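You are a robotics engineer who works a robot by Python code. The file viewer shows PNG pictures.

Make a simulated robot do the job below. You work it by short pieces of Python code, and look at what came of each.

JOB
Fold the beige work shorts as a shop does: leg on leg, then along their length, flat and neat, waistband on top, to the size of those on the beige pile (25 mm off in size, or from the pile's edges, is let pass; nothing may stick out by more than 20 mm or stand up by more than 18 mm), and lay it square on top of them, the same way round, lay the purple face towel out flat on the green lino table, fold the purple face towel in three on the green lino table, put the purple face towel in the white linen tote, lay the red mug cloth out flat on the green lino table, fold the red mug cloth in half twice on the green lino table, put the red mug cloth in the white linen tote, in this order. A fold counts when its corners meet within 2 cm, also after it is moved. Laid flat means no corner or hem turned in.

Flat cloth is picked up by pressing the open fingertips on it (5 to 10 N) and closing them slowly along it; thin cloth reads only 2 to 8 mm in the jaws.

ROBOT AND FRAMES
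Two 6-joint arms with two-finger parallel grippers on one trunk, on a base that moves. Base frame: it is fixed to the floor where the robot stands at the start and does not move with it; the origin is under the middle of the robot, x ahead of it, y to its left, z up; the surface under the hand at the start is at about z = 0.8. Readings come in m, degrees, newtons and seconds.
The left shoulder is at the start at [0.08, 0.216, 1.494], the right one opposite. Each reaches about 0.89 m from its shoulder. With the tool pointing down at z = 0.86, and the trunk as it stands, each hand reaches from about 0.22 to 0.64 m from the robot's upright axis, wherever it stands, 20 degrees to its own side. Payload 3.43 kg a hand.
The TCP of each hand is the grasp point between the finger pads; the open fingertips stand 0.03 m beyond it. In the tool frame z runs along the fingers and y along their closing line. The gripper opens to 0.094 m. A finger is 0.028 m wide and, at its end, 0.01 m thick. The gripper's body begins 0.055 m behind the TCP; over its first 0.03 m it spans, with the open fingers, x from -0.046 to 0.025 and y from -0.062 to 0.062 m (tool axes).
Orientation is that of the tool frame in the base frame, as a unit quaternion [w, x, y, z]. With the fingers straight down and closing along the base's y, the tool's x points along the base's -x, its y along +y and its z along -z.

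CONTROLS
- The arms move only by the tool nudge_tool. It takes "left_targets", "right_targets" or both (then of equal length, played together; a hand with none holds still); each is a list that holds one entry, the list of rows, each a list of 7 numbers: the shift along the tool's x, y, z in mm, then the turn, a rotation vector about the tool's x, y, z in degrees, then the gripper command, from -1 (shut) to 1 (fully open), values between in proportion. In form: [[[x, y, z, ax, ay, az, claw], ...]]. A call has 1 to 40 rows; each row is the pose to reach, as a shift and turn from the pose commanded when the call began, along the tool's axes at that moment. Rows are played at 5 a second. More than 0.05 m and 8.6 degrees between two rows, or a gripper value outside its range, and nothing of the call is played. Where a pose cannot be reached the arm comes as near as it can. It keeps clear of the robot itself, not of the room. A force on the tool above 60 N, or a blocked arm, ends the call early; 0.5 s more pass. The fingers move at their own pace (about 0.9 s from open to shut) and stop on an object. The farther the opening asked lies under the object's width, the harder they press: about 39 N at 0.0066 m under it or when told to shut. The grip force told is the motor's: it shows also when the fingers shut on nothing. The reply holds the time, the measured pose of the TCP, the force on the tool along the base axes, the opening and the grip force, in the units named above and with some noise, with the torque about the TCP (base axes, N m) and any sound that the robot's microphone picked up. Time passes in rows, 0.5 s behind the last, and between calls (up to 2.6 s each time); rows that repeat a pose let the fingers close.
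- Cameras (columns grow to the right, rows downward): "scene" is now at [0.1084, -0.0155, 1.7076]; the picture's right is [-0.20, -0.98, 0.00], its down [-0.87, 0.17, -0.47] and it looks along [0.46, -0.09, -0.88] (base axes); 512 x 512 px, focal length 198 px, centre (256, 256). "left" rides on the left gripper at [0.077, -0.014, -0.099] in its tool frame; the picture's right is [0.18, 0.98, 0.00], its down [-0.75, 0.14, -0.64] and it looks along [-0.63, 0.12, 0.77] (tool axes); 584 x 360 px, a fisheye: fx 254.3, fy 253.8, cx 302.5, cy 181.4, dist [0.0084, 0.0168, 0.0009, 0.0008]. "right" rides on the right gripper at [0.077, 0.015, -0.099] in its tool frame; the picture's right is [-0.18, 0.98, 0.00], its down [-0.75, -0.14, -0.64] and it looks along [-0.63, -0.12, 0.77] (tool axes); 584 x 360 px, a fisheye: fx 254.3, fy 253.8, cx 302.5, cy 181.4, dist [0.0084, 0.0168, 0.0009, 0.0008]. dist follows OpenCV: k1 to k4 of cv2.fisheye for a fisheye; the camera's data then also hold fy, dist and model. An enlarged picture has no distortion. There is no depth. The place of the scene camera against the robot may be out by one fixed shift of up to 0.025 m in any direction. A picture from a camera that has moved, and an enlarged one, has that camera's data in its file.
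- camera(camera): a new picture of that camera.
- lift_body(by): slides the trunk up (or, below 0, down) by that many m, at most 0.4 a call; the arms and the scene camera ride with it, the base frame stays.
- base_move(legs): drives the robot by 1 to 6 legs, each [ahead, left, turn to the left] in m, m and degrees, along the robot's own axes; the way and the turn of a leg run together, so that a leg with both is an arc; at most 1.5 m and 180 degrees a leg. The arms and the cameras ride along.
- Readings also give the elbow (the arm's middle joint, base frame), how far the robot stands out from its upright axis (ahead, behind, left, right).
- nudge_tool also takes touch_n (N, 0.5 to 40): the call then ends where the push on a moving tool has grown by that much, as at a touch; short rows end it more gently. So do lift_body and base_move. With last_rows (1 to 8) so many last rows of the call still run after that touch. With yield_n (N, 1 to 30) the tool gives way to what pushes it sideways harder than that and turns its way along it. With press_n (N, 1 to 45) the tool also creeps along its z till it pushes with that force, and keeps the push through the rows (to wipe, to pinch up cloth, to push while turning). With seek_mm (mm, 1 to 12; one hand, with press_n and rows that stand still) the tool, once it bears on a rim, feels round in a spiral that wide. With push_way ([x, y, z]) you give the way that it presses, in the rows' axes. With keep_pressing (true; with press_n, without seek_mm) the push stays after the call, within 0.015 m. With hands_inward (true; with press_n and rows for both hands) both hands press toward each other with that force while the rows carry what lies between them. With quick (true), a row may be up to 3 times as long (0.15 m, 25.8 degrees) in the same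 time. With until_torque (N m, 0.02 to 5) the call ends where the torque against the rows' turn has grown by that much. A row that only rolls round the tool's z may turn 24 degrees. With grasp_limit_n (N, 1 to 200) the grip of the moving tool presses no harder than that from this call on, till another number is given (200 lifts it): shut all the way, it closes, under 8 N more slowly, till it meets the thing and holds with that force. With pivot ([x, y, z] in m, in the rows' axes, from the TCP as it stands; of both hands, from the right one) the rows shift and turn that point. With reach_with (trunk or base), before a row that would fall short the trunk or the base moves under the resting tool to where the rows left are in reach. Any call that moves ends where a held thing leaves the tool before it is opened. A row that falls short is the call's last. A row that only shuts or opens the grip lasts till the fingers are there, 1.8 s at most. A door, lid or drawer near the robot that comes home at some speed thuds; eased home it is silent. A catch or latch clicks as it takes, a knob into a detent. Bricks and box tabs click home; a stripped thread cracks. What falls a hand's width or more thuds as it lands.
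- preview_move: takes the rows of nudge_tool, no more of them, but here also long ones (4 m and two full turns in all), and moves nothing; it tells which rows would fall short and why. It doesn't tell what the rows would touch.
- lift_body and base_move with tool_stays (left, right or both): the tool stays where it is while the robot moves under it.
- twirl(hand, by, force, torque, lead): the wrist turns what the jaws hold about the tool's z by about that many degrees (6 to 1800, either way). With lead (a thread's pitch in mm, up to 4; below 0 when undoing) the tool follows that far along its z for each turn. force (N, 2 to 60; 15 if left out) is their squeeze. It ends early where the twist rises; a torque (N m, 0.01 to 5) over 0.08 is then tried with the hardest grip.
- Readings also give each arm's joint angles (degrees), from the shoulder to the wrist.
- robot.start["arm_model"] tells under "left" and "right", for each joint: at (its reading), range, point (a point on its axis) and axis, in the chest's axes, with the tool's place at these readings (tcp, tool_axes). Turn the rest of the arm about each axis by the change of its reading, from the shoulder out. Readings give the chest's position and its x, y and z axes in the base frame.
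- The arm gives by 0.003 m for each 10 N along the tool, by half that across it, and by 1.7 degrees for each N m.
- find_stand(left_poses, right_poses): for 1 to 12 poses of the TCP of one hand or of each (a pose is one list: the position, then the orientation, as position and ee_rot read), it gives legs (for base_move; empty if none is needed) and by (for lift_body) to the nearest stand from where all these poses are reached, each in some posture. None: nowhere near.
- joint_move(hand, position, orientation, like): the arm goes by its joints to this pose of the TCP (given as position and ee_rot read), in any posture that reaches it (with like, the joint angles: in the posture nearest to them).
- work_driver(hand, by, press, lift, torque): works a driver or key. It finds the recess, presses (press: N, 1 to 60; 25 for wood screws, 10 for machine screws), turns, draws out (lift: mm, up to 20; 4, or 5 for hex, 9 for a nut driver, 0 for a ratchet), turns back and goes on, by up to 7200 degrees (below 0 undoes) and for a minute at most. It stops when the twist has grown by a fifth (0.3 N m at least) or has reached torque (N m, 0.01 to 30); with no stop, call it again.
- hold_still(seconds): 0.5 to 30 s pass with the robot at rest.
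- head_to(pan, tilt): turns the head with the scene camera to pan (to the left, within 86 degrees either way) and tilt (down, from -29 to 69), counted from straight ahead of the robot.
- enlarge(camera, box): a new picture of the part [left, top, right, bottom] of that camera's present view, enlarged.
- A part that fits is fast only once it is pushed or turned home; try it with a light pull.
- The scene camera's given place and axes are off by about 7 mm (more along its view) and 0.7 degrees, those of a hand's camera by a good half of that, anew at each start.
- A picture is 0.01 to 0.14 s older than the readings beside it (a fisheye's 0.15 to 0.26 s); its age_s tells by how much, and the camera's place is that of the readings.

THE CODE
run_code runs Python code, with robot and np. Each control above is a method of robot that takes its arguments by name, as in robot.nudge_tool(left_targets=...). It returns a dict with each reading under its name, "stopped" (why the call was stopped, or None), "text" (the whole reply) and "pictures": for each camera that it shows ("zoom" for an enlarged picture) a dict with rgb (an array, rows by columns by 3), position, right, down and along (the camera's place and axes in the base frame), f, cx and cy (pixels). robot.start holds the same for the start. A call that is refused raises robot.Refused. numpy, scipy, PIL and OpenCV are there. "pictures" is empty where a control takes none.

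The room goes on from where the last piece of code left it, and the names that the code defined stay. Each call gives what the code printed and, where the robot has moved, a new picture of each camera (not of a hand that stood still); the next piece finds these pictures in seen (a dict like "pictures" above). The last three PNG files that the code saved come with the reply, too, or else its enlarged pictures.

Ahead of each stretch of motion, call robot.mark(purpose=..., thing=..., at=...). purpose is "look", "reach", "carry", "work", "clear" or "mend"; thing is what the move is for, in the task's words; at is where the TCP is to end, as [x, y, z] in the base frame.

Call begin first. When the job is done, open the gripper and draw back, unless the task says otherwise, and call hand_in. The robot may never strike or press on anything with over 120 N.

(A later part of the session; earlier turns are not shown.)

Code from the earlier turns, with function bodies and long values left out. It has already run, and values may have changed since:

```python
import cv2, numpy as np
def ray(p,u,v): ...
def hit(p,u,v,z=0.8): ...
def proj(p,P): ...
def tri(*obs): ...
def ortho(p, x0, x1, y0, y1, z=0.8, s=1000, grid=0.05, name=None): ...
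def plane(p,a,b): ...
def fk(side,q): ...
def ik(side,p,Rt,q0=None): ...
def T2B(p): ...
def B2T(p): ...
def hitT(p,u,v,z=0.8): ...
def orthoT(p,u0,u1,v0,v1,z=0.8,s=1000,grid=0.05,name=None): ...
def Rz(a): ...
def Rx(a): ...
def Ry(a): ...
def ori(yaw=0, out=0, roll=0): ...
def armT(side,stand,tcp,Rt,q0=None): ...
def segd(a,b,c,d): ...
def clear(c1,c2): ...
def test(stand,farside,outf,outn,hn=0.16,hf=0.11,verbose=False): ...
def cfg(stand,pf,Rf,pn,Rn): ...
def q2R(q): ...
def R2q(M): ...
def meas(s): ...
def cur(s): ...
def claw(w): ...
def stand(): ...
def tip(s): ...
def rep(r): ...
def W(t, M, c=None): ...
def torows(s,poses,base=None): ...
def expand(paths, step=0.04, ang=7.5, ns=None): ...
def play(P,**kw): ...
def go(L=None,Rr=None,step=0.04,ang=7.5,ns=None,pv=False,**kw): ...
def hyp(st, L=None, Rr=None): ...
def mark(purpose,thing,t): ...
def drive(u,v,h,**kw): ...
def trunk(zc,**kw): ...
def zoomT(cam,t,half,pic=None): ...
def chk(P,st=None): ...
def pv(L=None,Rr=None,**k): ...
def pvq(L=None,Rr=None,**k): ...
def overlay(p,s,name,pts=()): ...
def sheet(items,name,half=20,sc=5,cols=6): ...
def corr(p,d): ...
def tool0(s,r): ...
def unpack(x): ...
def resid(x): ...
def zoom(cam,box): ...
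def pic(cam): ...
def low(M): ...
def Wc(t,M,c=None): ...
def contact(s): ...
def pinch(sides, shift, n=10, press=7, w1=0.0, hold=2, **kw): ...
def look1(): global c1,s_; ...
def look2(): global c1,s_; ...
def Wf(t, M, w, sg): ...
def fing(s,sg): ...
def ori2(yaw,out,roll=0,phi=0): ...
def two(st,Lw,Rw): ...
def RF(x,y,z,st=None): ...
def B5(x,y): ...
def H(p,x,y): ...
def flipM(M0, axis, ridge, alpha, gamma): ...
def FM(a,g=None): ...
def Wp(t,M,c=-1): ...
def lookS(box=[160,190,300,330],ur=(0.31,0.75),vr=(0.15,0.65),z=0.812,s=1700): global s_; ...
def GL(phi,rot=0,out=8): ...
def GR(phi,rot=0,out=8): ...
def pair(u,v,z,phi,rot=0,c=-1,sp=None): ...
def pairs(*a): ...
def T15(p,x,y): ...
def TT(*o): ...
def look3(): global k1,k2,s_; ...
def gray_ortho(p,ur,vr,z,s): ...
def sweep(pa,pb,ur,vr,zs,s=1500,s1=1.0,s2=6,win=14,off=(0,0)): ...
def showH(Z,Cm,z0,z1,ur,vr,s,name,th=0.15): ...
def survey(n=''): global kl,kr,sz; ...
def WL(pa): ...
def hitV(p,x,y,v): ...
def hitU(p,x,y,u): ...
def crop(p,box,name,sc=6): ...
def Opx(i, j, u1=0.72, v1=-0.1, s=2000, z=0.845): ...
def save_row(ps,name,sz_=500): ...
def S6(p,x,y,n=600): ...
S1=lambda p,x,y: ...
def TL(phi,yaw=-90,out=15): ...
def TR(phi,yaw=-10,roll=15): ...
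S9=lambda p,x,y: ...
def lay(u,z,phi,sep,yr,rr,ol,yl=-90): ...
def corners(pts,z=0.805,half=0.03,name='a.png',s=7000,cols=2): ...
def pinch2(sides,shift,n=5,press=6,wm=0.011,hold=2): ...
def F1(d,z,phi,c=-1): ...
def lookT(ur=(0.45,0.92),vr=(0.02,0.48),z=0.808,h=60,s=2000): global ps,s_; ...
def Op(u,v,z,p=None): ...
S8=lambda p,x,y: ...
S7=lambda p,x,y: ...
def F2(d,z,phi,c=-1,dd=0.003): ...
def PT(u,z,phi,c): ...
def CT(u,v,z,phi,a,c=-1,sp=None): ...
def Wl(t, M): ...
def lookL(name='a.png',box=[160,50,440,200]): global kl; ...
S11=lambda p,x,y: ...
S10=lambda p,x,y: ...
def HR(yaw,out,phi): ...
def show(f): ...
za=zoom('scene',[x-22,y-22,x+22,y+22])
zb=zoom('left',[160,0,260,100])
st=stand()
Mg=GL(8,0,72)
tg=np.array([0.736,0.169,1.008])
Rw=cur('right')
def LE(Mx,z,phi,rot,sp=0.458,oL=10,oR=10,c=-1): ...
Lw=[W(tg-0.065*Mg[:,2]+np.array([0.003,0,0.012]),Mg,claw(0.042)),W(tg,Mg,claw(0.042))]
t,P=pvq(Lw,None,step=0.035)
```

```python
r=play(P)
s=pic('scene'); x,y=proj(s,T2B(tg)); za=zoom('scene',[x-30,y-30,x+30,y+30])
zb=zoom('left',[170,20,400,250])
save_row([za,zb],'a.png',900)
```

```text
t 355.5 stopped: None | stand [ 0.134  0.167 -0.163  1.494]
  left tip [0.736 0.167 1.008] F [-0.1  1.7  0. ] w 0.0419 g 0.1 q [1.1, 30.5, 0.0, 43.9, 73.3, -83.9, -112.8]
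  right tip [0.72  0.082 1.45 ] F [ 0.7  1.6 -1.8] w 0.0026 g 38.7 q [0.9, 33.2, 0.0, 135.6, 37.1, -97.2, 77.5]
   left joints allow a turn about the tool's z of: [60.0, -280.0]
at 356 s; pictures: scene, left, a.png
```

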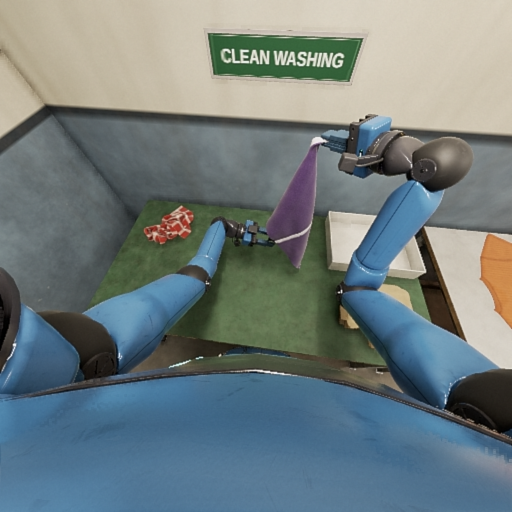

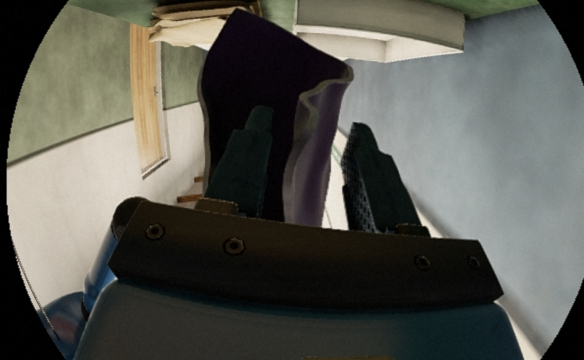

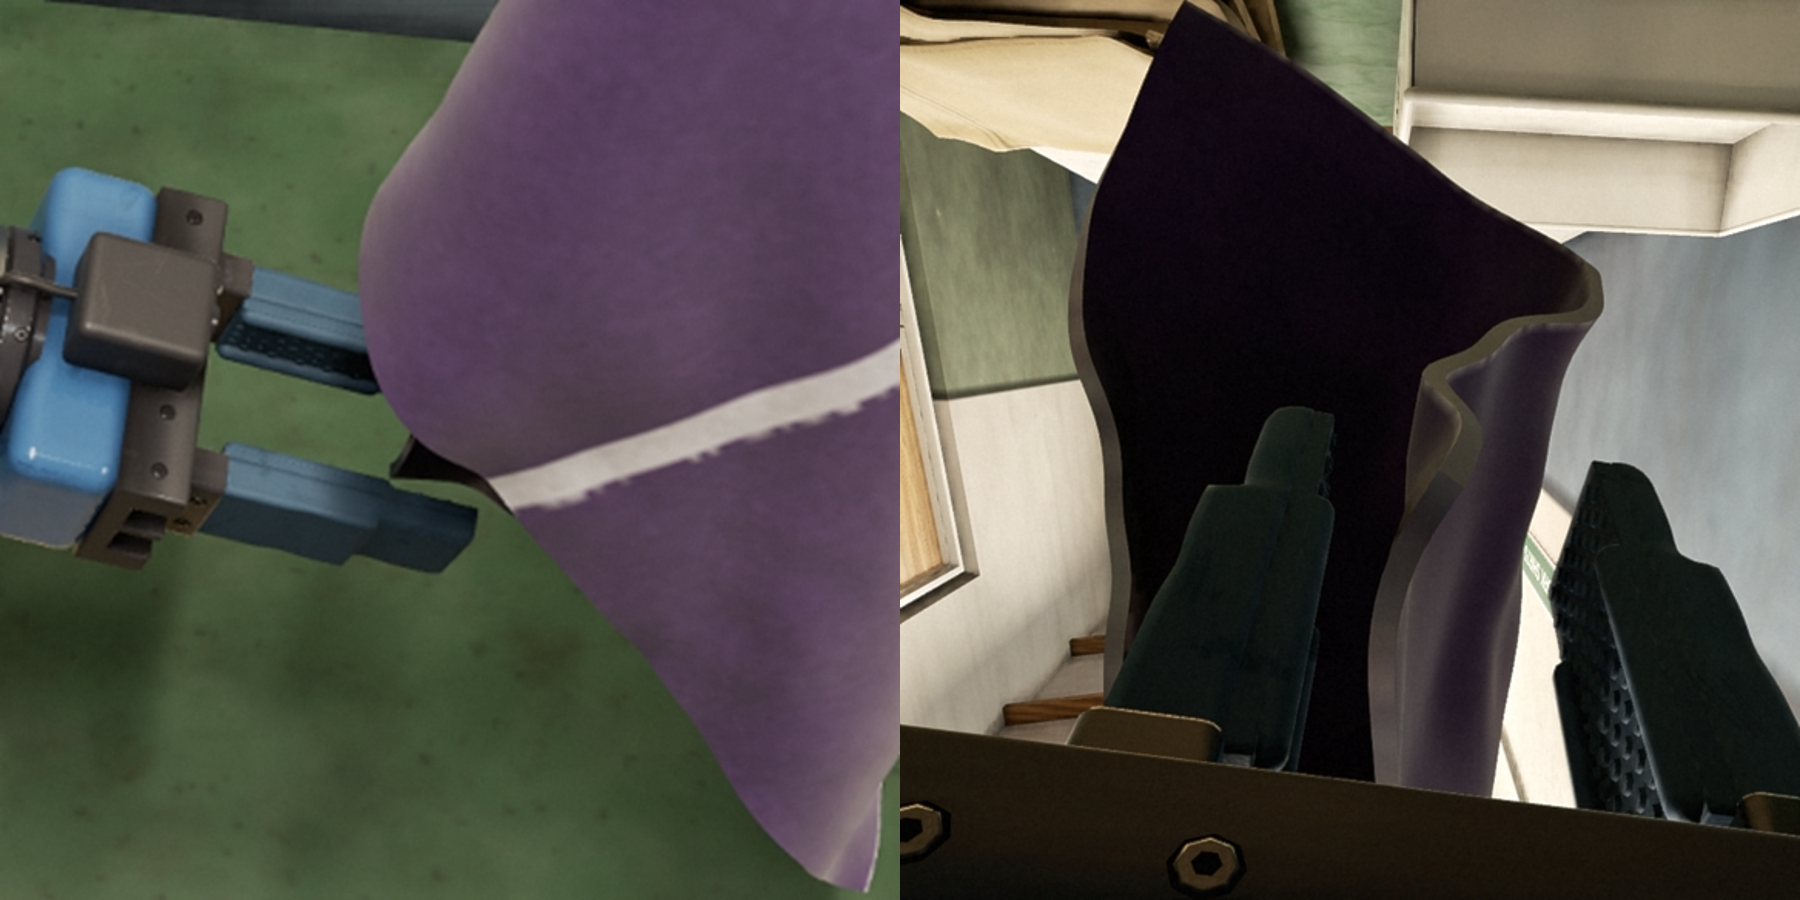

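```python
from scipy.spatial.transform import Rotation as R, Slerp
rot=-35; C1=np.array([0.42,0.14]); e=(Rz(rot)@np.array([0,1.,0]))[:2]; d=(Rz(rot)@np.array([1.,0,0]))[:2]
Me=C1+0.2485*e+0.022*d
La,Ra=LE(Me+0.27*d,1.25,58,rot,sp=0.452)
pl,Ml=cur('left'); pr,Mr=cur('right'); tl=pl+0.03*Ml[:,2]; tr=pr+0.03*Mr[:,2]
tl1=La[0]+0.03*La[1][:,2]; tr1=Ra[0]+0.03*Ra[1][:,2]
sl=Slerp([0,1],R.from_matrix([Ml,La[1]])); sr=Slerp([0,1],R.from_matrix([Mr,Ra[1]]))
print(np.degrees(R.from_matrix(Mr.T@Ra[1]).magnitude()),np.degrees(R.from_matrix(Ml.T@La[1]).magnitude()))
Lw=[(pl,Ml,-1)]; Rw=[(pr,Mr,-1)]
for f in np.linspace(0,1,7)[1:]:
    c=(1-f)*(tl+tr)/2+f*(tl1+tr1)/2; dv=(1-f)*(tl-tr)+f*(tl1-tr1); dv*= (0.45-0.03*np.sin(np.pi*f))/np.linalg.norm(dv)
    Lw.append(W(c+dv/2,sl(f).as_matrix(),-1)); Rw.append(W(c-dv/2,sr(f).as_matrix(),-1))
t,P=pvq(Lw,Rw,ns=[1,3,3,3,3,3,3]); print(t,len(P['left'])); chk(P)
```

```text
145.91100222376204 68.77169874094325
right hand would fall short: row 7, 8, 9, 10, 11, 12, 13, 14, 15, 16, 17, 18, 19, 20, 21, 22, 23, 24, 25 (row 7: joint 5 at its end (1 is at the shoulder); short by 0.008 25
0 [   1.   30.   44.   73.  -84. -113.] 0.0 [  0.  33. 136.  36. -97.  77.] 0.0 clear 0.321 elb 1.20 1.21
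1 [   2.   31.   46.   72.  -84. -113.] 0.0 [   1.   35.  135.   37. -101.   72.] 0.0 clear 0.321 elb 1.20 1.22
2 [   3.   31.   47.   70.  -84. -114.] 0.0 [   1.   36.  135.   37. -105.   68.] 0.0 clear 0.321 elb 1.20 1.22
3 [   4.   31.   48.   69.  -84. -115.] 0.0 [   2.   37.  135.   37. -109.   63.] 0.0 clear 0.321 elb 1.20 1.23
4 [   5.   32.   49.   67.  -84. -116.] 0.0 [   2.   39.  134.   37. -113.   58.] 0.0 clear 0.321 elb 1.21 1.23
5 [   5.   33.   51.   66.  -84. -117.] 0.0 [   2.   39.  135.   36. -115.   52.] 3.2 clear 0.321 elb 1.21 1.24
6 [   6.   33.   52.   65.  -84. -118.] 0.0 [   2.   38.  135.   35. -115.   46.] 11.8 clear 0.321 elb 1.21 1.23
7 [   7.   34.   53.   64.  -84. -119.] 0.0 [   3.   36.  136.   34. -115.   40.] 20.0 clear 0.321 elb 1.21 1.22
8 [   8.   35.   53.   62.  -84. -120.] 0.0 [   2.   35.  136.   32. -115.   33.] 27.6 clear 0.321 elb 1.22 1.22
9 [   8.   36.   54.   61.  -84. -121.] 0.0 [   2.   33.  137.   28. -115.   26.] 33.2 clear 0.321 elb 1.22 1.21
10 [   9.   37.   55.   60.  -84. -122.] 0.0 [   1.   32.  138.   24. -115.   19.] 37.7 clear 0.321 elb 1.23 1.21
11 [   9.   37.   56.   59.  -84. -123.] 0.0 [  -0.   30.  140.   20. -115.   12.] 41.0 clear 0.321 elb 1.23 1.20
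12 [  10.   39.   57.   58.  -84. -124.] 0.0 [  -2.   28.  141.   15. -115.    5.] 42.8 clear 0.321 elb 1.23 1.19
13 [  10.   39.   58.   57.  -84. -125.] 0.0 [  -4.   27.  141.    9. -115.   -3.] 41.8 clear 0.321 elb 1.24 1.19
14 [  11.   40.   59.   56.  -84. -126.] 0.0 [  -6.   25.  142.    3. -115.  -10.] 39.1 clear 0.321 elb 1.24 1.18
15 [  11.   41.   60.   55.  -84. -126.] 0.0 [  -8.   24.  142.   -3. -115.  -17.] 35.0 clear 0.321 elb 1.25 1.18
16 [  12.   42.   60.   55.  -84. -128.] 0.0 [ -10.   23.  142.   -8. -115.  -23.] 29.4 clear 0.320 elb 1.25 1.17
17 [  12.   43.   62.   54.  -83. -128.] 0.0 [ -12.   22.  142.  -13. -115.  -29.] 22.0 clear 0.319 elb 1.25 1.17
18 [  12.   43.   63.   53.  -83. -129.] 0.0 [ -14.   21.  141.  -18. -115.  -35.] 13.6 clear 0.312 elb 1.26 1.17
19 [  12.   44.   64.   52.  -83. -130.] 0.0 [ -15.   20.  141.  -22. -115.  -41.] 4.2 clear 0.306 elb 1.26 1.17
20 [  12.   45.   65.   51.  -82. -131.] 0.0 [ -17.   18.  140.  -25. -113.  -46.] 0.0 clear 0.298 elb 1.26 1.16
21 [  12.   45.   66.   50.  -82. -132.] 0.0 [ -19.   15.  140.  -29. -108.  -49.] 0.0 clear 0.289 elb 1.26 1.15
22 [  12.   46.   67.   49.  -81. -133.] 0.0 [ -21.   13.  139.  -32. -104.  -53.] 0.0 clear 0.278 elb 1.27 1.15
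23 [  12.   46.   68.   49.  -80. -135.] 0.0 [-22.  10. 138. -36. -99. -56.] 0.0 clear 0.267 elb 1.27 1.14
24 [  12.   47.   68.   48.  -80. -136.] 0.0 [-24.   7. 136. -39. -94. -58.] 0.0 clear 0.258 elb 1.27 1.14
at 357 s; pictures: scene
```

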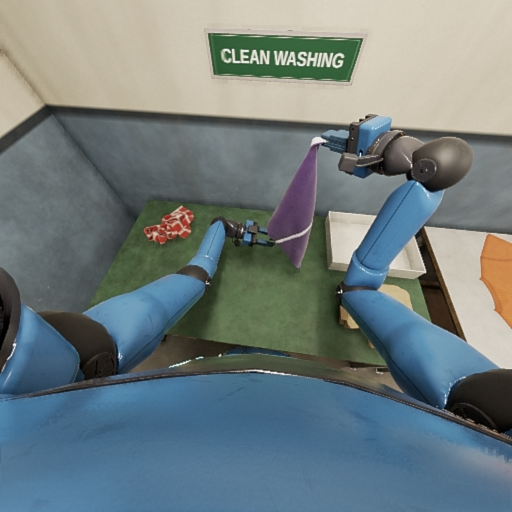

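```python
def zroll(M0,M1):
    z0,z1=M0[:,2],M1[:,2]; ax=np.cross(z0,z1); an=np.arctan2(np.linalg.norm(ax),z0@z1); ax=ax/(np.linalg.norm(ax)+1e-12)
    Mt=R.from_rotvec(ax*an).as_matrix()@M0; D=Mt.T@M1; ro=np.degrees(np.arctan2(D[1,0],D[0,0]))
    return lambda f,g=None: R.from_rotvec(ax*an*f).as_matrix()@M0@Rz(ro*(f if g is None else g))
La,Ra=LE(Me+0.27*d,1.25,62,rot,sp=0.452)
tl1=La[0]+0.03*La[1][:,2]; tr1=Ra[0]+0.03*Ra[1][:,2]
fl=zroll(Ml,La[1]); fr=zroll(Mr,Ra[1])
Lw=[(pl,Ml,-1)]; Rw=[(pr,Mr,-1)]
for f in np.linspace(0,1,7)[1:]:
    c=(1-f)*(tl+tr)/2+f*(tl1+tr1)/2; dv=(1-f)*(tl-tr)+f*(tl1-tr1); dv*= (0.45-0.03*np.sin(np.pi*f))/np.linalg.norm(dv)
    Lw.append(W(c+dv/2,fl(f),-1)); Rw.append(W(c-dv/2,fr(f),-1))
t,P=pvq(Lw,Rw,ns=[1,3,3,3,3,3,3],ang=8.5); print(t,len(P['left'])); chk(P)
```

```text
right hand would fall short: row 12, 13, 14, 15, 16, 17, 18 (row 12: joint 3 at its end (1 is at the shoulder); short by 0.011 m and 6.0 degrees; another posture of the a 25
0 [   1.   30.   44.   73.  -84. -113.] 0.0 [  0.  33. 136.  36. -97.  77.] 0.0 clear 0.321 elb 1.20 1.21
1 [   2.   30.   46.   72.  -84. -114.] 0.0 [ -0.  33. 137.  34. -99.  71.] 0.0 clear 0.321 elb 1.20 1.21
2 [   3.   30.   47.   72.  -83. -115.] 0.0 [  -1.   33.  138.   31. -101.   66.] 0.0 clear 0.321 elb 1.20 1.21
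3 [   4.   31.   48.   71.  -83. -117.] 0.0 [  -1.   32.  139.   28. -102.   60.] 0.0 clear 0.321 elb 1.20 1.21
4 [   5.   31.   49.   71.  -83. -118.] 0.0 [  -2.   31.  141.   26. -103.   54.] 0.0 clear 0.321 elb 1.20 1.20
5 [   6.   31.   50.   70.  -82. -120.] 0.0 [  -2.   31.  142.   23. -104.   47.] 0.0 clear 0.321 elb 1.20 1.20
6 [   7.   32.   52.   69.  -82. -121.] 0.0 [  -3.   30.  143.   20. -105.   41.] 0.0 clear 0.321 elb 1.21 1.20
7 [   8.   32.   52.   69.  -82. -122.] 0.0 [  -3.   29.  144.   17. -106.   34.] 0.0 clear 0.321 elb 1.21 1.19
8 [   8.   33.   53.   68.  -82. -124.] 0.0 [  -4.   28.  145.   14. -106.   28.] 0.0 clear 0.321 elb 1.21 1.19
9 [   9.   34.   54.   67.  -81. -125.] 0.0 [  -5.   26.  146.   11. -106.   21.] 0.0 clear 0.321 elb 1.21 1.19
10 [  10.   34.   55.   66.  -81. -126.] 0.0 [  -6.   25.  147.    8. -106.   15.] 0.0 clear 0.321 elb 1.22 1.18
11 [  10.   35.   56.   66.  -81. -127.] 0.0 [  -6.   23.  147.    4. -105.    8.] 3.8 clear 0.321 elb 1.22 1.18
12 [  11.   36.   57.   65.  -81. -128.] 0.0 [  -7.   22.  147.    1. -104.    1.] 7.4 clear 0.321 elb 1.22 1.17
13 [  11.   37.   58.   64.  -80. -129.] 0.0 [  -9.   20.  147.   -3. -103.   -5.] 7.8 clear 0.321 elb 1.23 1.17
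14 [  12.   38.   59.   63.  -80. -130.] 0.0 [ -10.   18.  147.   -6. -102.  -11.] 7.8 clear 0.320 elb 1.23 1.16
15 [  12.   38.   60.   62.  -80. -131.] 0.0 [ -12.   15.  147.  -10. -100.  -16.] 7.2 clear 0.320 elb 1.23 1.15
16 [  13.   39.   61.   61.  -80. -132.] 0.0 [-13.  13. 147. -14. -98. -22.] 5.9 clear 0.317 elb 1.24 1.15
17 [  13.   40.   62.   60.  -79. -132.] 0.0 [-14.  11. 147. -17. -96. -27.] 1.3 clear 0.312 elb 1.24 1.15
18 [  13.   41.   63.   59.  -79. -133.] 0.0 [-16.   9. 146. -21. -95. -32.] 0.0 clear 0.305 elb 1.24 1.14
19 [  13.   41.   65.   58.  -79. -134.] 0.0 [-18.   8. 145. -24. -93. -36.] 0.0 clear 0.297 elb 1.25 1.14
20 [  13.   42.   65.   57.  -78. -135.] 0.0 [-19.   6. 144. -28. -91. -40.] 0.0 clear 0.289 elb 1.25 1.14
21 [  13.   43.   67.   55.  -78. -135.] 0.0 [-21.   6. 142. -31. -91. -45.] 0.0 clear 0.281 elb 1.25 1.14
22 [  13.   43.   68.   54.  -78. -136.] 0.0 [-22.   6. 140. -35. -91. -49.] 0.0 clear 0.272 elb 1.26 1.14
23 [  13.   44.   69.   53.  -77. -137.] 0.0 [-24.   5. 138. -38. -90. -53.] 0.0 clear 0.262 elb 1.26 1.14
24 [  13.   45.   69.   51.  -77. -138.] 0.0 [-25.   5. 136. -42. -89. -56.] 0.0 clear 0.253 elb 1.26 1.14
at 357 s; pictures: scene
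```

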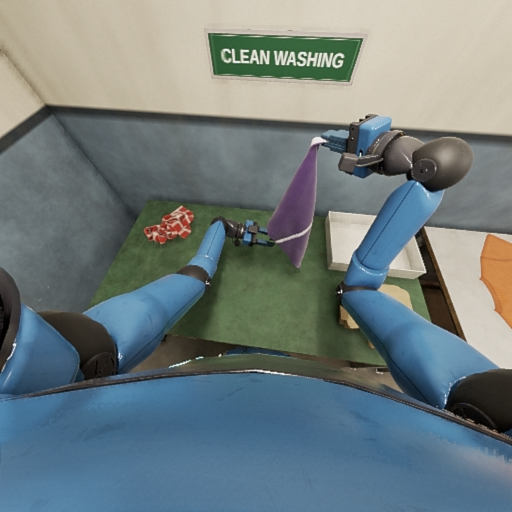

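```python
Lw=[(pl,Ml,-1)]; Rw=[(pr,Mr,-1)]
for f in np.linspace(0,1,7)[1:]:
    c=(1-f)*(tl+tr)/2+f*(tl1+tr1)/2+np.array([0.035*np.sin(np.pi*f),0,0]); dv=(1-f)*(tl-tr)+f*(tl1-tr1); dv*= (0.45-0.03*np.sin(np.pi*f))/np.linalg.norm(dv)
    Lw.append(W(c+dv/2,fl(f),-1)); Rw.append(W(c-dv/2,fr(f),-1))
t,P=pvq(Lw,Rw,ns=[1,3,3,3,3,3,3],ang=8.5); print(t,len(P['left']))
if t.startswith('every'):
    mark('mend','purple face towel',La[0])
    r=play(P)
    s=pic('scene'); za=zoom('scene',[150,130,400,330]); save_row([za],'a.png',1000)
```

```text
every row is in reach 25
t 362.9 stopped: None | stand [ 0.134  0.168 -0.163  1.494]
  left tip [0.93  0.356 1.25 ] F [-3.2 -5.8 -0.8] w 0.0066 g 38.7 q [12.4, 44.8, 0.0, 69.5, 51.1, -77.0, -137.9]
  right tip [ 0.673 -0.008  1.25 ] F [ 3.5  4.8 -0.8] w 0.0026 g 39.2 q [-24.7, 4.8, 0.0, 136.2, -41.1, -89.3, -56.7]
   left joints allow a turn about the tool's z of: [30.0, -310.0] / right joints allow a turn about the tool's z of: [220.0, -110.0]
at 363 s; pictures: scene, right, left, a.png
```

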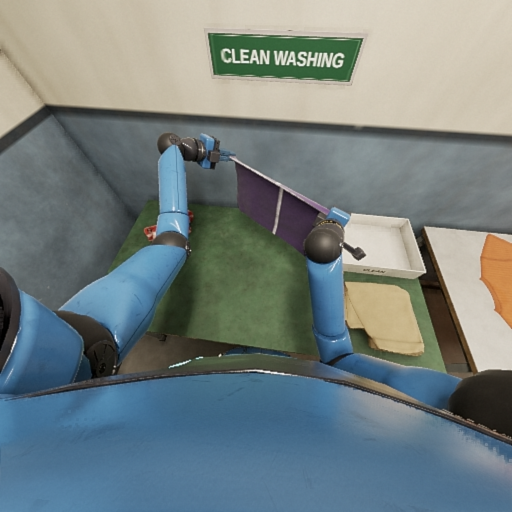

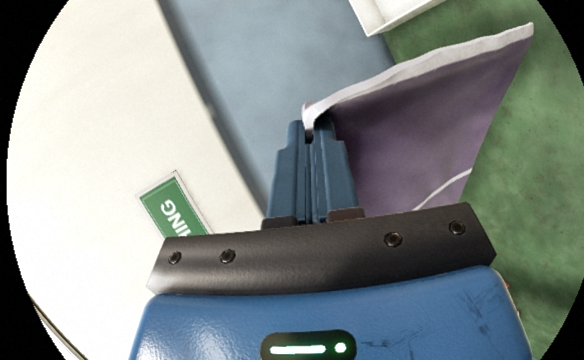

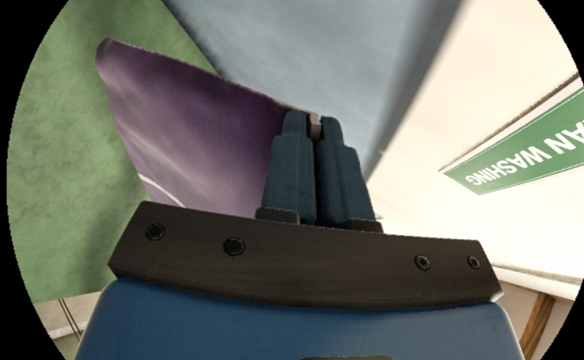

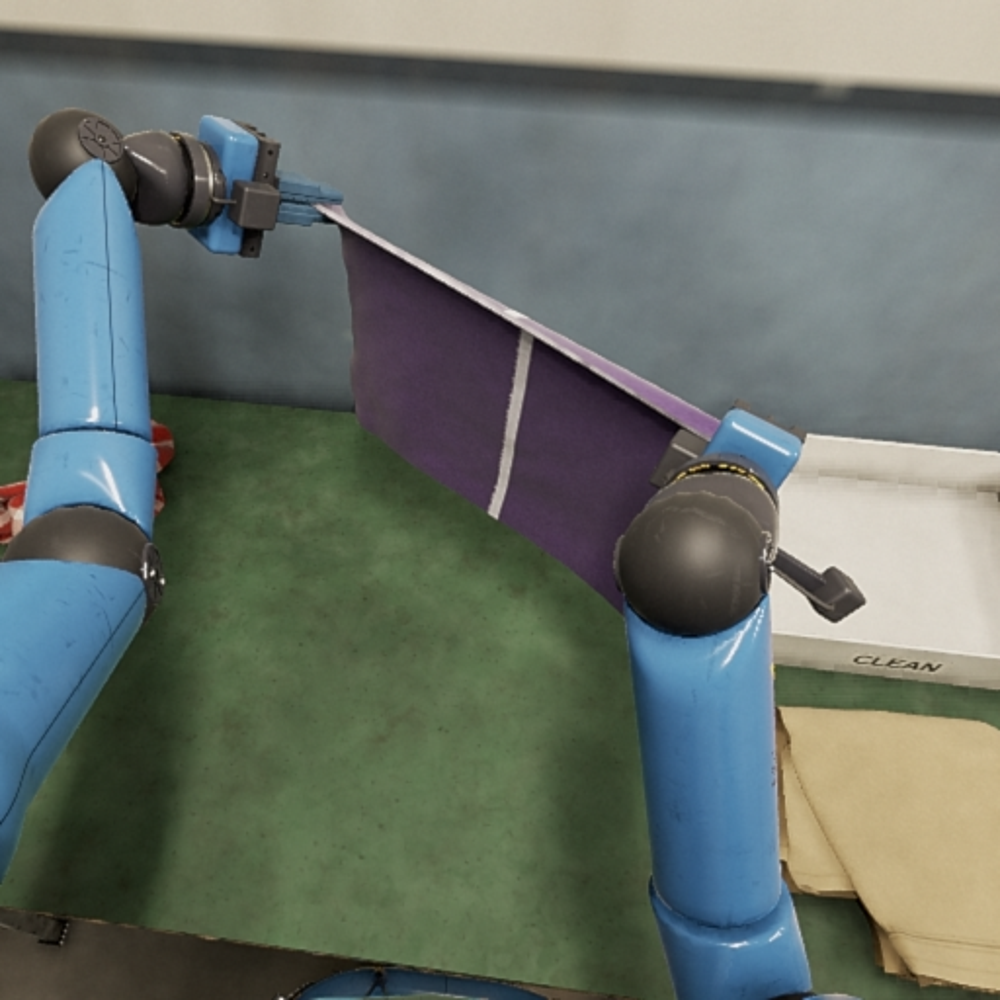

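```python
mark('mend','purple face towel',LE(Me-0.012*d,0.812,14,rot)[0][0])
r=trunk(1.355)
sp=0.443
wp=[(0.262,1.078,60),(0.21,1.033,55),(0.12,0.945,44),(0.04,0.862,28),(0.003,0.825,18),(-0.012,0.811,14)]
ws=[LE(Me+k*d,z,phi,rot,sp=sp,oL=10 if phi>30 else 7,oR=10 if phi>30 else 7) for k,z,phi in wp]
t,P=pvq([w[0] for w in ws],[w[1] for w in ws],step=0.03); print(t,len(P['left'])); chk(P)
```

```text
t 365.8 stopped: None | stand [ 0.134  0.168 -0.163  1.355]
  left tip [0.93  0.356 1.112] F [-0.1 -5.3 -2.5] w 0.0066 g 38.4 q [12.4, 44.8, 0.0, 69.6, 51.0, -77.0, -137.8]
  right tip [ 0.673 -0.008  1.112] F [ 4.7  4.5 -0.8] w 0.0026 g 38.3 q [-24.8, 4.8, 0.0, 136.3, -41.3, -89.3, -56.8]
every row is in reach 17
0 [  13.   44.   69.   51.  -77. -139.] 0.0 [-25.   3. 135. -41. -88. -54.] 0.0 clear 0.251 elb 1.12 1.00
1 [  13.   42.   69.   50.  -76. -140.] 0.0 [-26.   2. 134. -41. -87. -52.] 0.0 clear 0.249 elb 1.11 0.99
2 [  14.   40.   71.   50.  -78. -140.] 0.0 [-28.  -0. 134. -42. -88. -49.] 0.0 clear 0.242 elb 1.10 0.99
3 [  15.   38.   73.   49.  -80. -140.] 0.0 [-31.  -2. 134. -43. -89. -46.] 0.0 clear 0.234 elb 1.09 0.99
4 [  16.   36.   75.   48.  -82. -140.] 0.0 [-33.  -4. 134. -43. -90. -43.] 0.0 clear 0.227 elb 1.09 0.99
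5 [  17.   35.   76.   47.  -83. -141.] 0.0 [-36.  -6. 133. -43. -92. -40.] 0.0 clear 0.220 elb 1.08 0.99
6 [  18.   33.   77.   46.  -85. -141.] 0.0 [-38.  -7. 133. -43. -93. -37.] 0.0 clear 0.214 elb 1.07 0.99
7 [  19.   31.   78.   44.  -86. -142.] 0.0 [-41.  -9. 132. -42. -94. -33.] 0.0 clear 0.208 elb 1.06 0.99
8 [  20.   30.   79.   43.  -88. -143.] 0.0 [-43. -10. 131. -41. -94. -30.] 0.0 clear 0.202 elb 1.06 0.99
9 [  21.   28.   79.   42.  -89. -144.] 0.0 [-46. -11. 130. -40. -95. -26.] 0.0 clear 0.196 elb 1.05 0.99
10 [  22.   27.   80.   38.  -90. -144.] 0.0 [-48. -12. 128. -38. -97. -22.] 0.0 clear 0.189 elb 1.05 0.99
11 [  22.   25.   80.   35.  -92. -145.] 0.0 [-49. -12. 126. -35. -98. -19.] 0.0 clear 0.182 elb 1.04 0.99
12 [  23.   24.   80.   31.  -92. -145.] 0.0 [-51. -12. 124. -31. -99. -15.] 0.0 clear 0.176 elb 1.04 0.99
13 [  23.   23.   80.   27.  -93. -146.] 0.0 [ -52.  -12.  122.  -28. -100.  -12.] 0.0 clear 0.171 elb 1.03 0.99
14 [  23.   23.   78.   23.  -94. -146.] 0.0 [-52. -12. 121. -23. -99. -10.] 0.0 clear 0.173 elb 1.03 0.99
15 [  23.   22.   76.   19.  -95. -147.] 0.0 [-52. -13. 119. -18. -98.  -8.] 0.0 clear 0.174 elb 1.03 0.99
16 [  23.   22.   75.   16.  -96. -147.] 0.0 [-52. -13. 117. -14. -96.  -7.] 0.0 clear 0.175 elb 1.03 0.99
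at 366 s; pictures: scene, right, left
```

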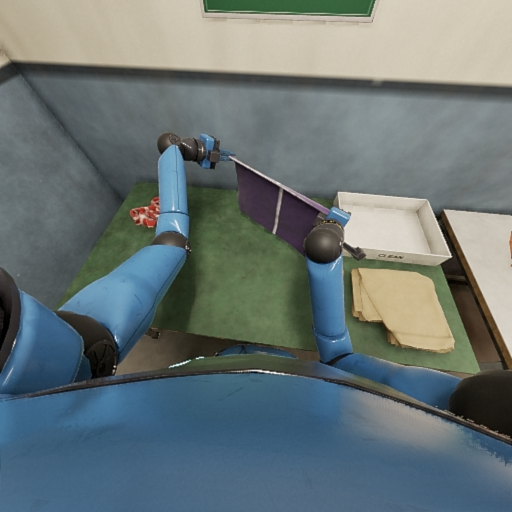

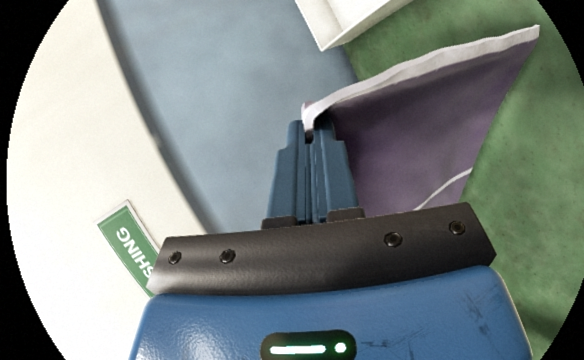

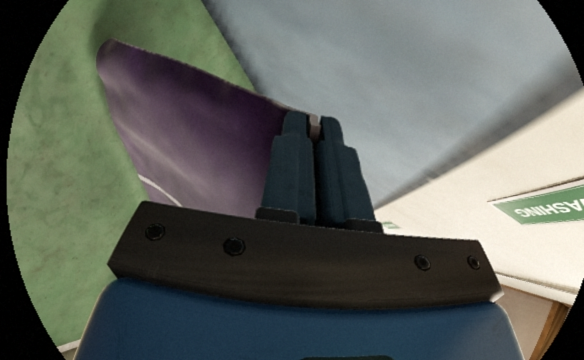

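```python
s=pic('scene'); za=zoom('scene',[220,185,270,235]); zb=zoom('left',[70,10,190,130]); save_row([za,zb],'a.png',800)
```

```text
at 367 s; pictures: a.png
```

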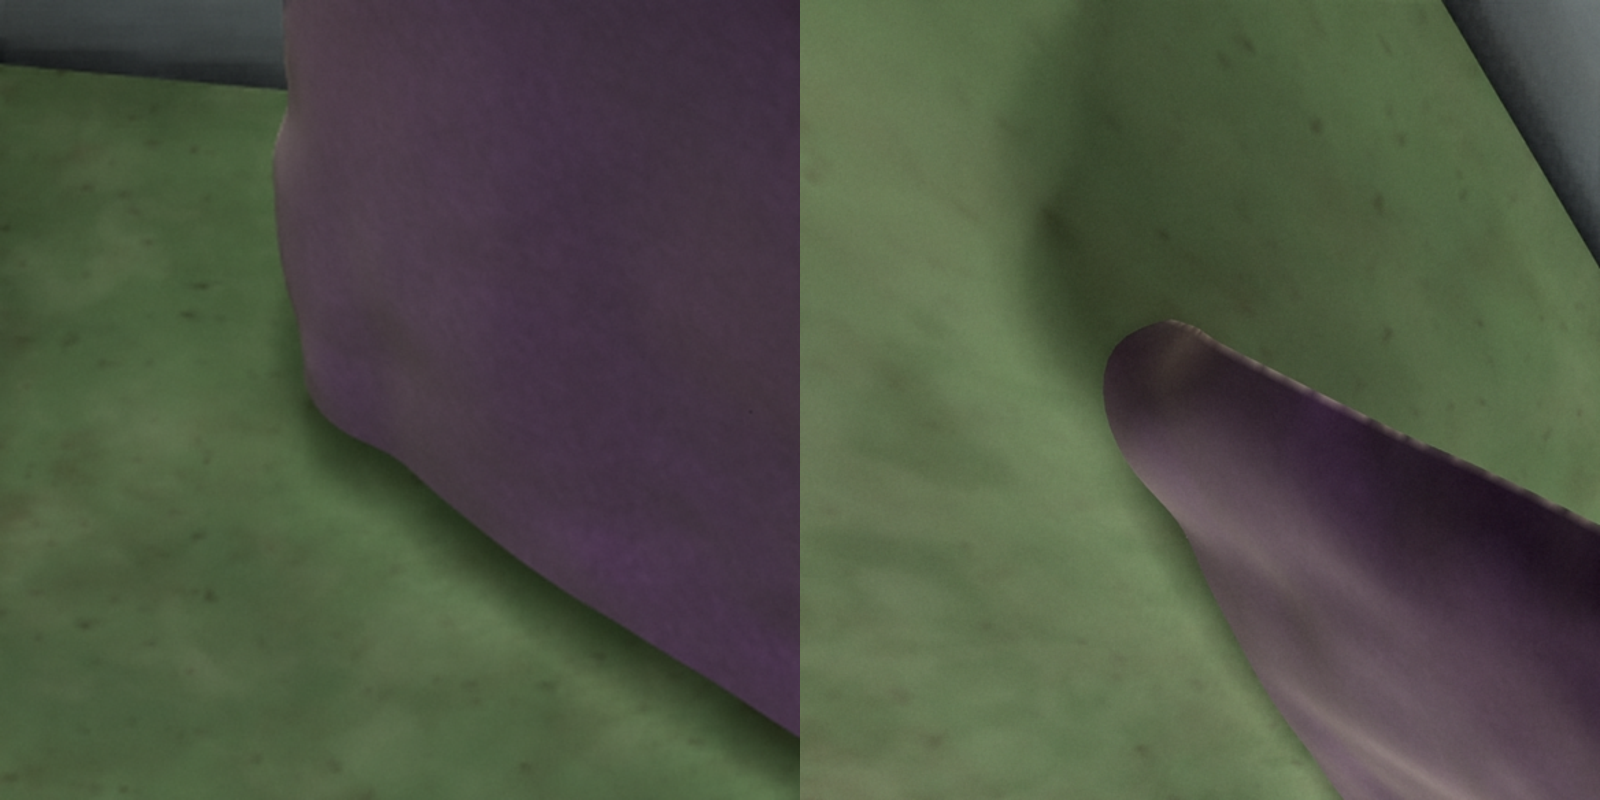

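```python
wp=[(0.255,1.075,60),(0.21,1.04,55),(0.12,0.95,44),(0.04,0.865,28),(0.003,0.826,18),(-0.012,0.811,14)]
ws=[LE(Me+k*d,z,phi,rot,sp=sp,oL=10 if phi>30 else 7,oR=10 if phi>30 else 7) for k,z,phi in wp]
t,P=pvq([w[0] for w in ws],[w[1] for w in ws],step=0.03); print(t,len(P['left']))
if t.startswith('every'):
    r=play(P)
    zl=zoom('left',[170,20,440,200]); zr=zoom('right',[170,20,440,200]); save_row([zl,zr],'b.png',800)
    s=pic('scene'); za=zoom('scene',[170,180,370,380]); save_row([za],'a.png',1000)
```

```text
every row is in reach 16
t 370.2 stopped: None | stand [ 0.134  0.167 -0.169  1.355]
  left tip [0.697 0.52  0.81 ] F [-0.7 -4.  -1.2] w 0.0056 g 38.7 q [23.3, 22.2, 0.0, 74.8, 15.7, -95.1, -147.2]
  right tip [0.445 0.156 0.813] F [3.6 1.5 6. ] w 0.0026 g 39.3 q [-52.4, -12.9, 0.0, 117.7, -14.4, -96.4, -6.4]
   left joints allow a turn about the tool's z of: [20.0, -320.0] / right joints allow a turn about the tool's z of: [170.0, -160.0]
at 370 s; pictures: scene, right, left, b.png, a.png
```

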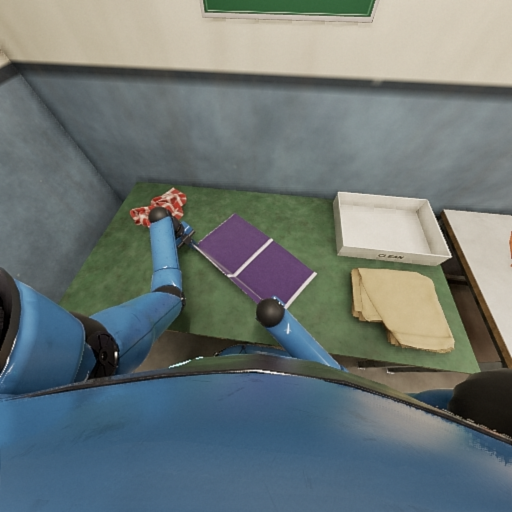

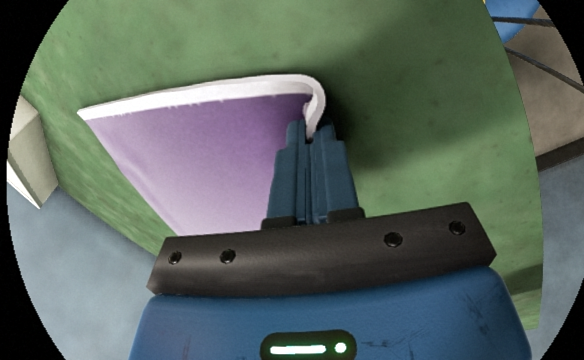

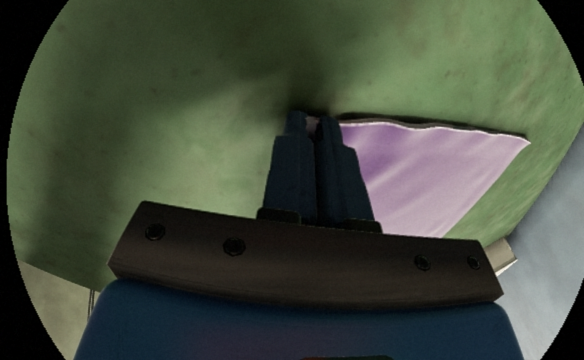

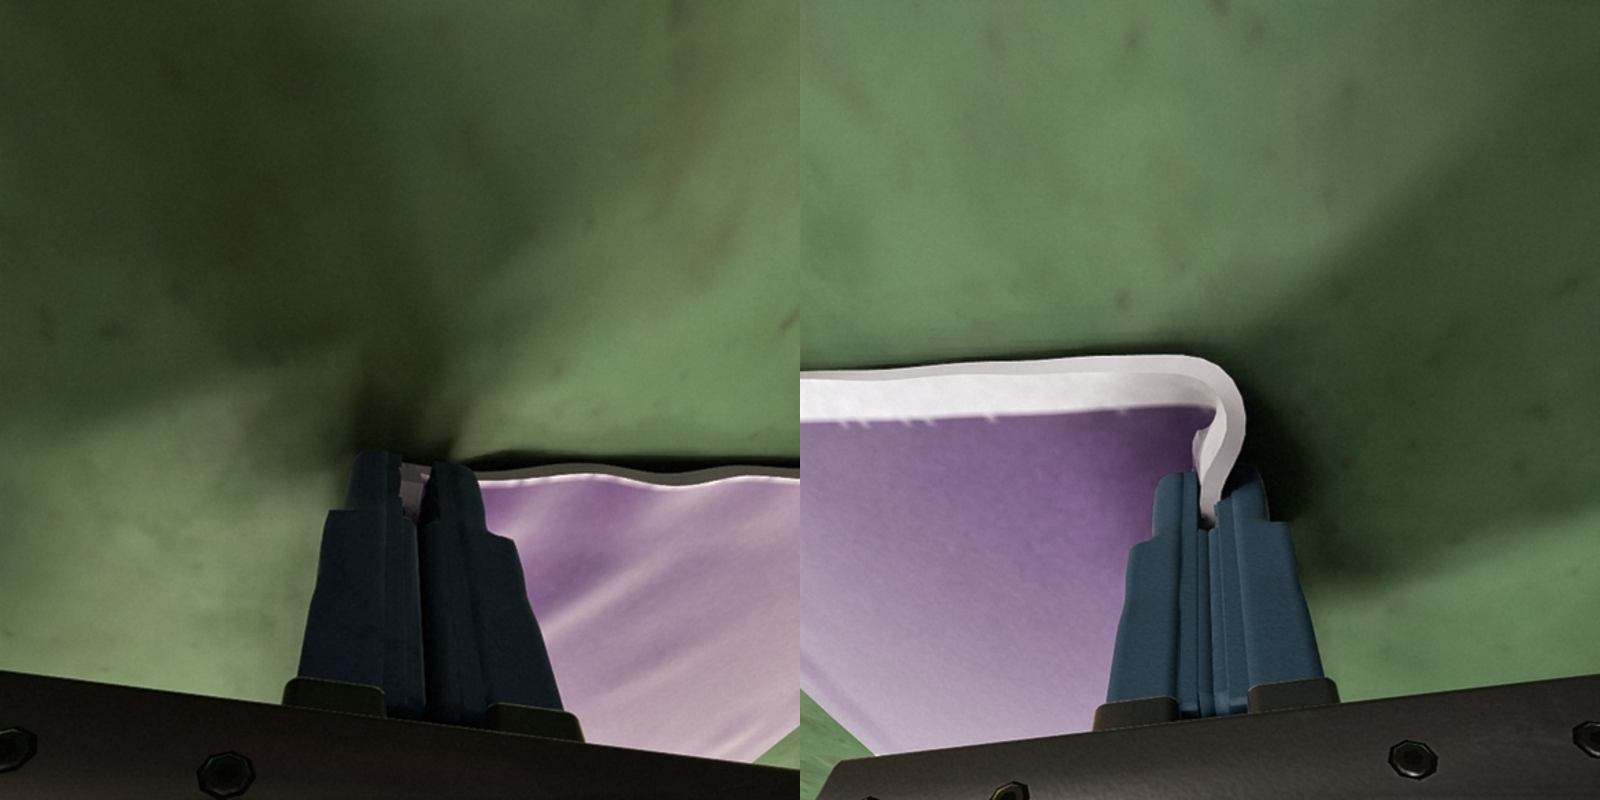

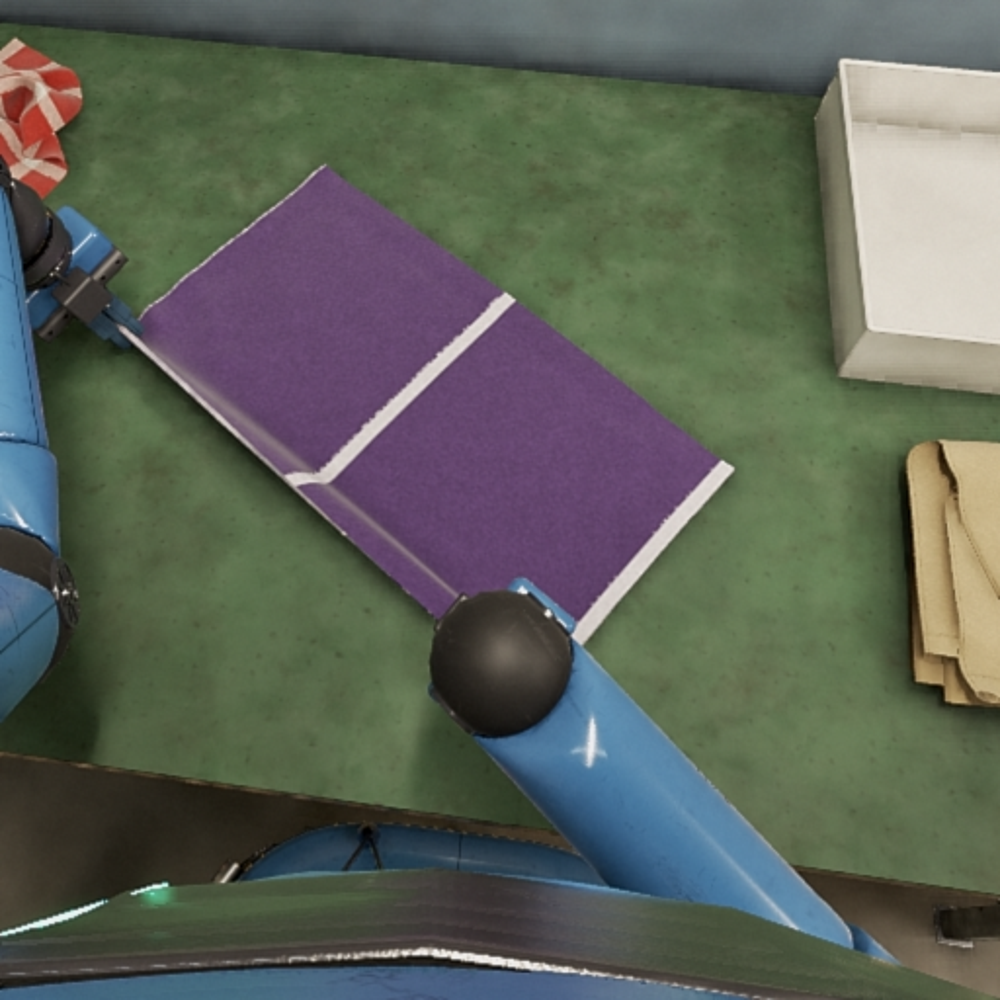

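```python
for n,(x,y) in dict(C2=(734,467),C3=(325,165),hem=(580,645),stripeF=(512,297),hemfar=(165,297)).items():
    print(n,hitT(*S6(za,x,y,1000),0.805))
```

```text
C2 [ 0.627 -0.027  0.805]
C3 [0.924 0.376 0.805]
hem [0.46  0.096 0.805]
stripeF [0.781 0.173 0.805]
hemfar [0.744 0.498 0.805]
at 370 s; pictures: none, as the robot has not moved
```

```python
C2=np.array([0.627,-0.027]); hd=np.array([-0.805,0.593]); e2=np.array([0.593,0.805]); ah=np.degrees(np.arctan2(e2[1],e2[0])); hm=C2+0.15*hd
w=claw(0.036)
a1=LE(Me-0.029*d,0.814,7,rot,sp=sp,oL=4,oR=4,c=w)
a2=LE(Me-0.054*d,0.814,5,rot,sp=sp,oL=4,oR=4,c=w)
a3=LE(Me-0.062*d,0.86,6,rot+8,sp=sp-0.01,oL=4,oR=4,c=w)
g=hm+0.014*e2
a4=CT(g[0],g[1],0.865,6,ah-6,w); a5=CT(g[0],g[1],0.83,6,ah,w)
ws=[a1,a1,a2,a3,a4,a5]
t,P=pvq([w_[0] for w_ in ws],[w_[1] for w_ in ws],step=0.04,ns=[2,1,2,2,10,2]); print(t,len(P['left'])); chk(P)
```

```text
every row is in reach 21
0 [  22.   22.   76.   12.  -97. -146.] 0.0 [-51. -12. 117. -10. -99.  -7.] 0.0 clear 0.171 elb 1.03 0.99
1 [  21.   22.   77.    8.  -99. -145.] 0.0 [ -50.  -11.  117.   -7. -102.   -7.] 0.0 clear 0.167 elb 1.03 0.99
2 [  21.   22.   77.    8.  -99. -145.] 0.0 [ -50.  -11.  117.   -7. -102.   -7.] 0.0 clear 0.167 elb 1.03 0.99
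3 [  22.   21.   79.    7. -100. -146.] 0.0 [ -52.  -11.  117.   -6. -102.   -5.] 0.0 clear 0.162 elb 1.03 0.99
4 [  23.   20.   80.    6. -101. -147.] 0.0 [ -53.  -11.  117.   -5. -102.   -3.] 0.0 clear 0.157 elb 1.03 0.99
5 [  25.   18.   87.    7. -105. -144.] 0.0 [ -51.  -10.  120.   -5. -106.  -10.] 0.0 clear 0.164 elb 1.02 0.99
6 [  27.   16.   94.    8. -110. -141.] 0.0 [ -49.   -8.  123.   -5. -110.  -16.] 0.0 clear 0.172 elb 1.02 0.99
7 [  24.   11.  101.    7. -111. -132.] 0.0 [ -44.   -8.  124.   -4. -109.  -27.] 0.0 clear 0.189 elb 1.01 0.99
8 [  20.    6.  107.    7. -111. -122.] 0.0 [ -40.   -8.  124.   -3. -109.  -37.] 0.0 clear 0.210 elb 1.00 0.99
9 [  16.    2.  113.    6. -111. -112.] 0.0 [ -35.   -8.  124.   -2. -109.  -48.] 0.0 clear 0.222 elb 0.99 0.99
10 [  11.   -2.  118.    5. -111. -101.] 0.0 [ -30.   -7.  123.   -1. -108.  -58.] 0.0 clear 0.227 elb 0.99 0.99
11 [   4.   -6.  121.    3. -110.  -89.] 0.0 [ -26.   -6.  122.    1. -109.  -69.] 0.0 clear 0.212 elb 0.99 0.99
12 [  -3.   -9.  124.    2. -110.  -76.] 0.0 [ -21.   -5.  121.    2. -109.  -79.] 0.0 clear 0.192 elb 0.99 0.99
13 [ -10.  -11.  127.   -0. -109.  -63.] 0.0 [ -17.   -3.  119.    3. -109.  -89.] 0.0 clear 0.177 elb 0.99 0.99
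14 [ -19.  -12.  128.   -2. -110.  -49.] 0.0 [ -13.   -1.  117.    4. -110.  -98.] 0.0 clear 0.166 elb 0.99 0.99
15 [ -28.  -12.  128.   -4. -110.  -34.] 0.0 [ -10.    1.  115.    5. -110. -108.] 0.0 clear 0.160 elb 0.99 0.99
16 [ -37.  -12.  127.   -5. -112.  -20.] 0.0 [  -7.    3.  112.    5. -111. -117.] 0.0 clear 0.148 elb 0.99 1.00
17 [ -45.  -10.  126.   -6. -113.   -6.] 0.0 [  -4.    5.  110.    6. -111. -126.] 0.0 clear 0.126 elb 0.99 1.00
18 [ -52.   -7.  124.   -7. -115.    7.] 0.6 [  -1.    8.  107.    6. -112. -134.] 0.0 clear 0.102 elb 0.99 1.00
19 [ -54.   -8.  121.   -7. -112.   12.] 0.0 [  -2.    8.  103.    6. -109. -137.] 0.0 clear 0.093 elb 0.99 1.00
20 [ -55.   -8.  118.   -7. -110.   16.] 0.0 [  -3.    8.  100.    6. -105. -139.] 0.0 clear 0.084 elb 0.99 1.00
at 370 s; pictures: scene
```

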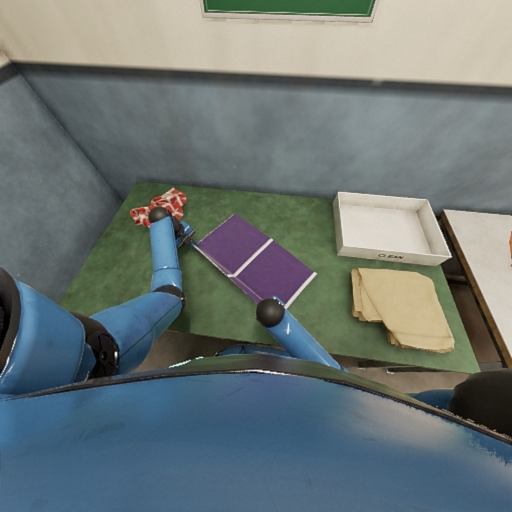

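```python
a4=CT(g[0],g[1],0.852,7,ah-6,w)
ws=[a1,a1,a2,a3,a4,a5]
t,P=pvq([w_[0] for w_ in ws],[w_[1] for w_ in ws],step=0.04,ns=[2,1,2,2,10,2]); print(t,len(P['left']))
if t.startswith('every'):
    mark('mend','purple face towel',a5[0][0])
    r=play(P)
    zl=zoom('left',[170,0,440,200]); zr=zoom('right',[170,0,440,200]); save_row([zl,zr],'b.png',800)
    lookT((0.34,0.96),(-0.08,0.62),0.805,90,1500)
```

```text
every row is in reach 21
t 374.8 stopped: None | stand [ 0.134  0.167 -0.163  1.355]
  left tip [0.408 0.153 0.828] F [ 0.7 -0.3  1. ] w 0.0356 g 0.0 q [-54.7, -7.8, 0.0, 117.2, -6.7, -109.3, 16.5]
  right tip [ 0.622 -0.007  0.829] F [ 1.2 -1.   1. ] w 0.0356 g 0.1 q [-2.5, 8.2, 0.0, 99.5, 6.2, -105.5, -139.4]
   left joints allow a turn about the tool's z of: [180.0, -150.0] / right joints allow a turn about the tool's z of: [310.0, -30.0]
at 375 s; pictures: scene, right, left, b.png, a.png
```

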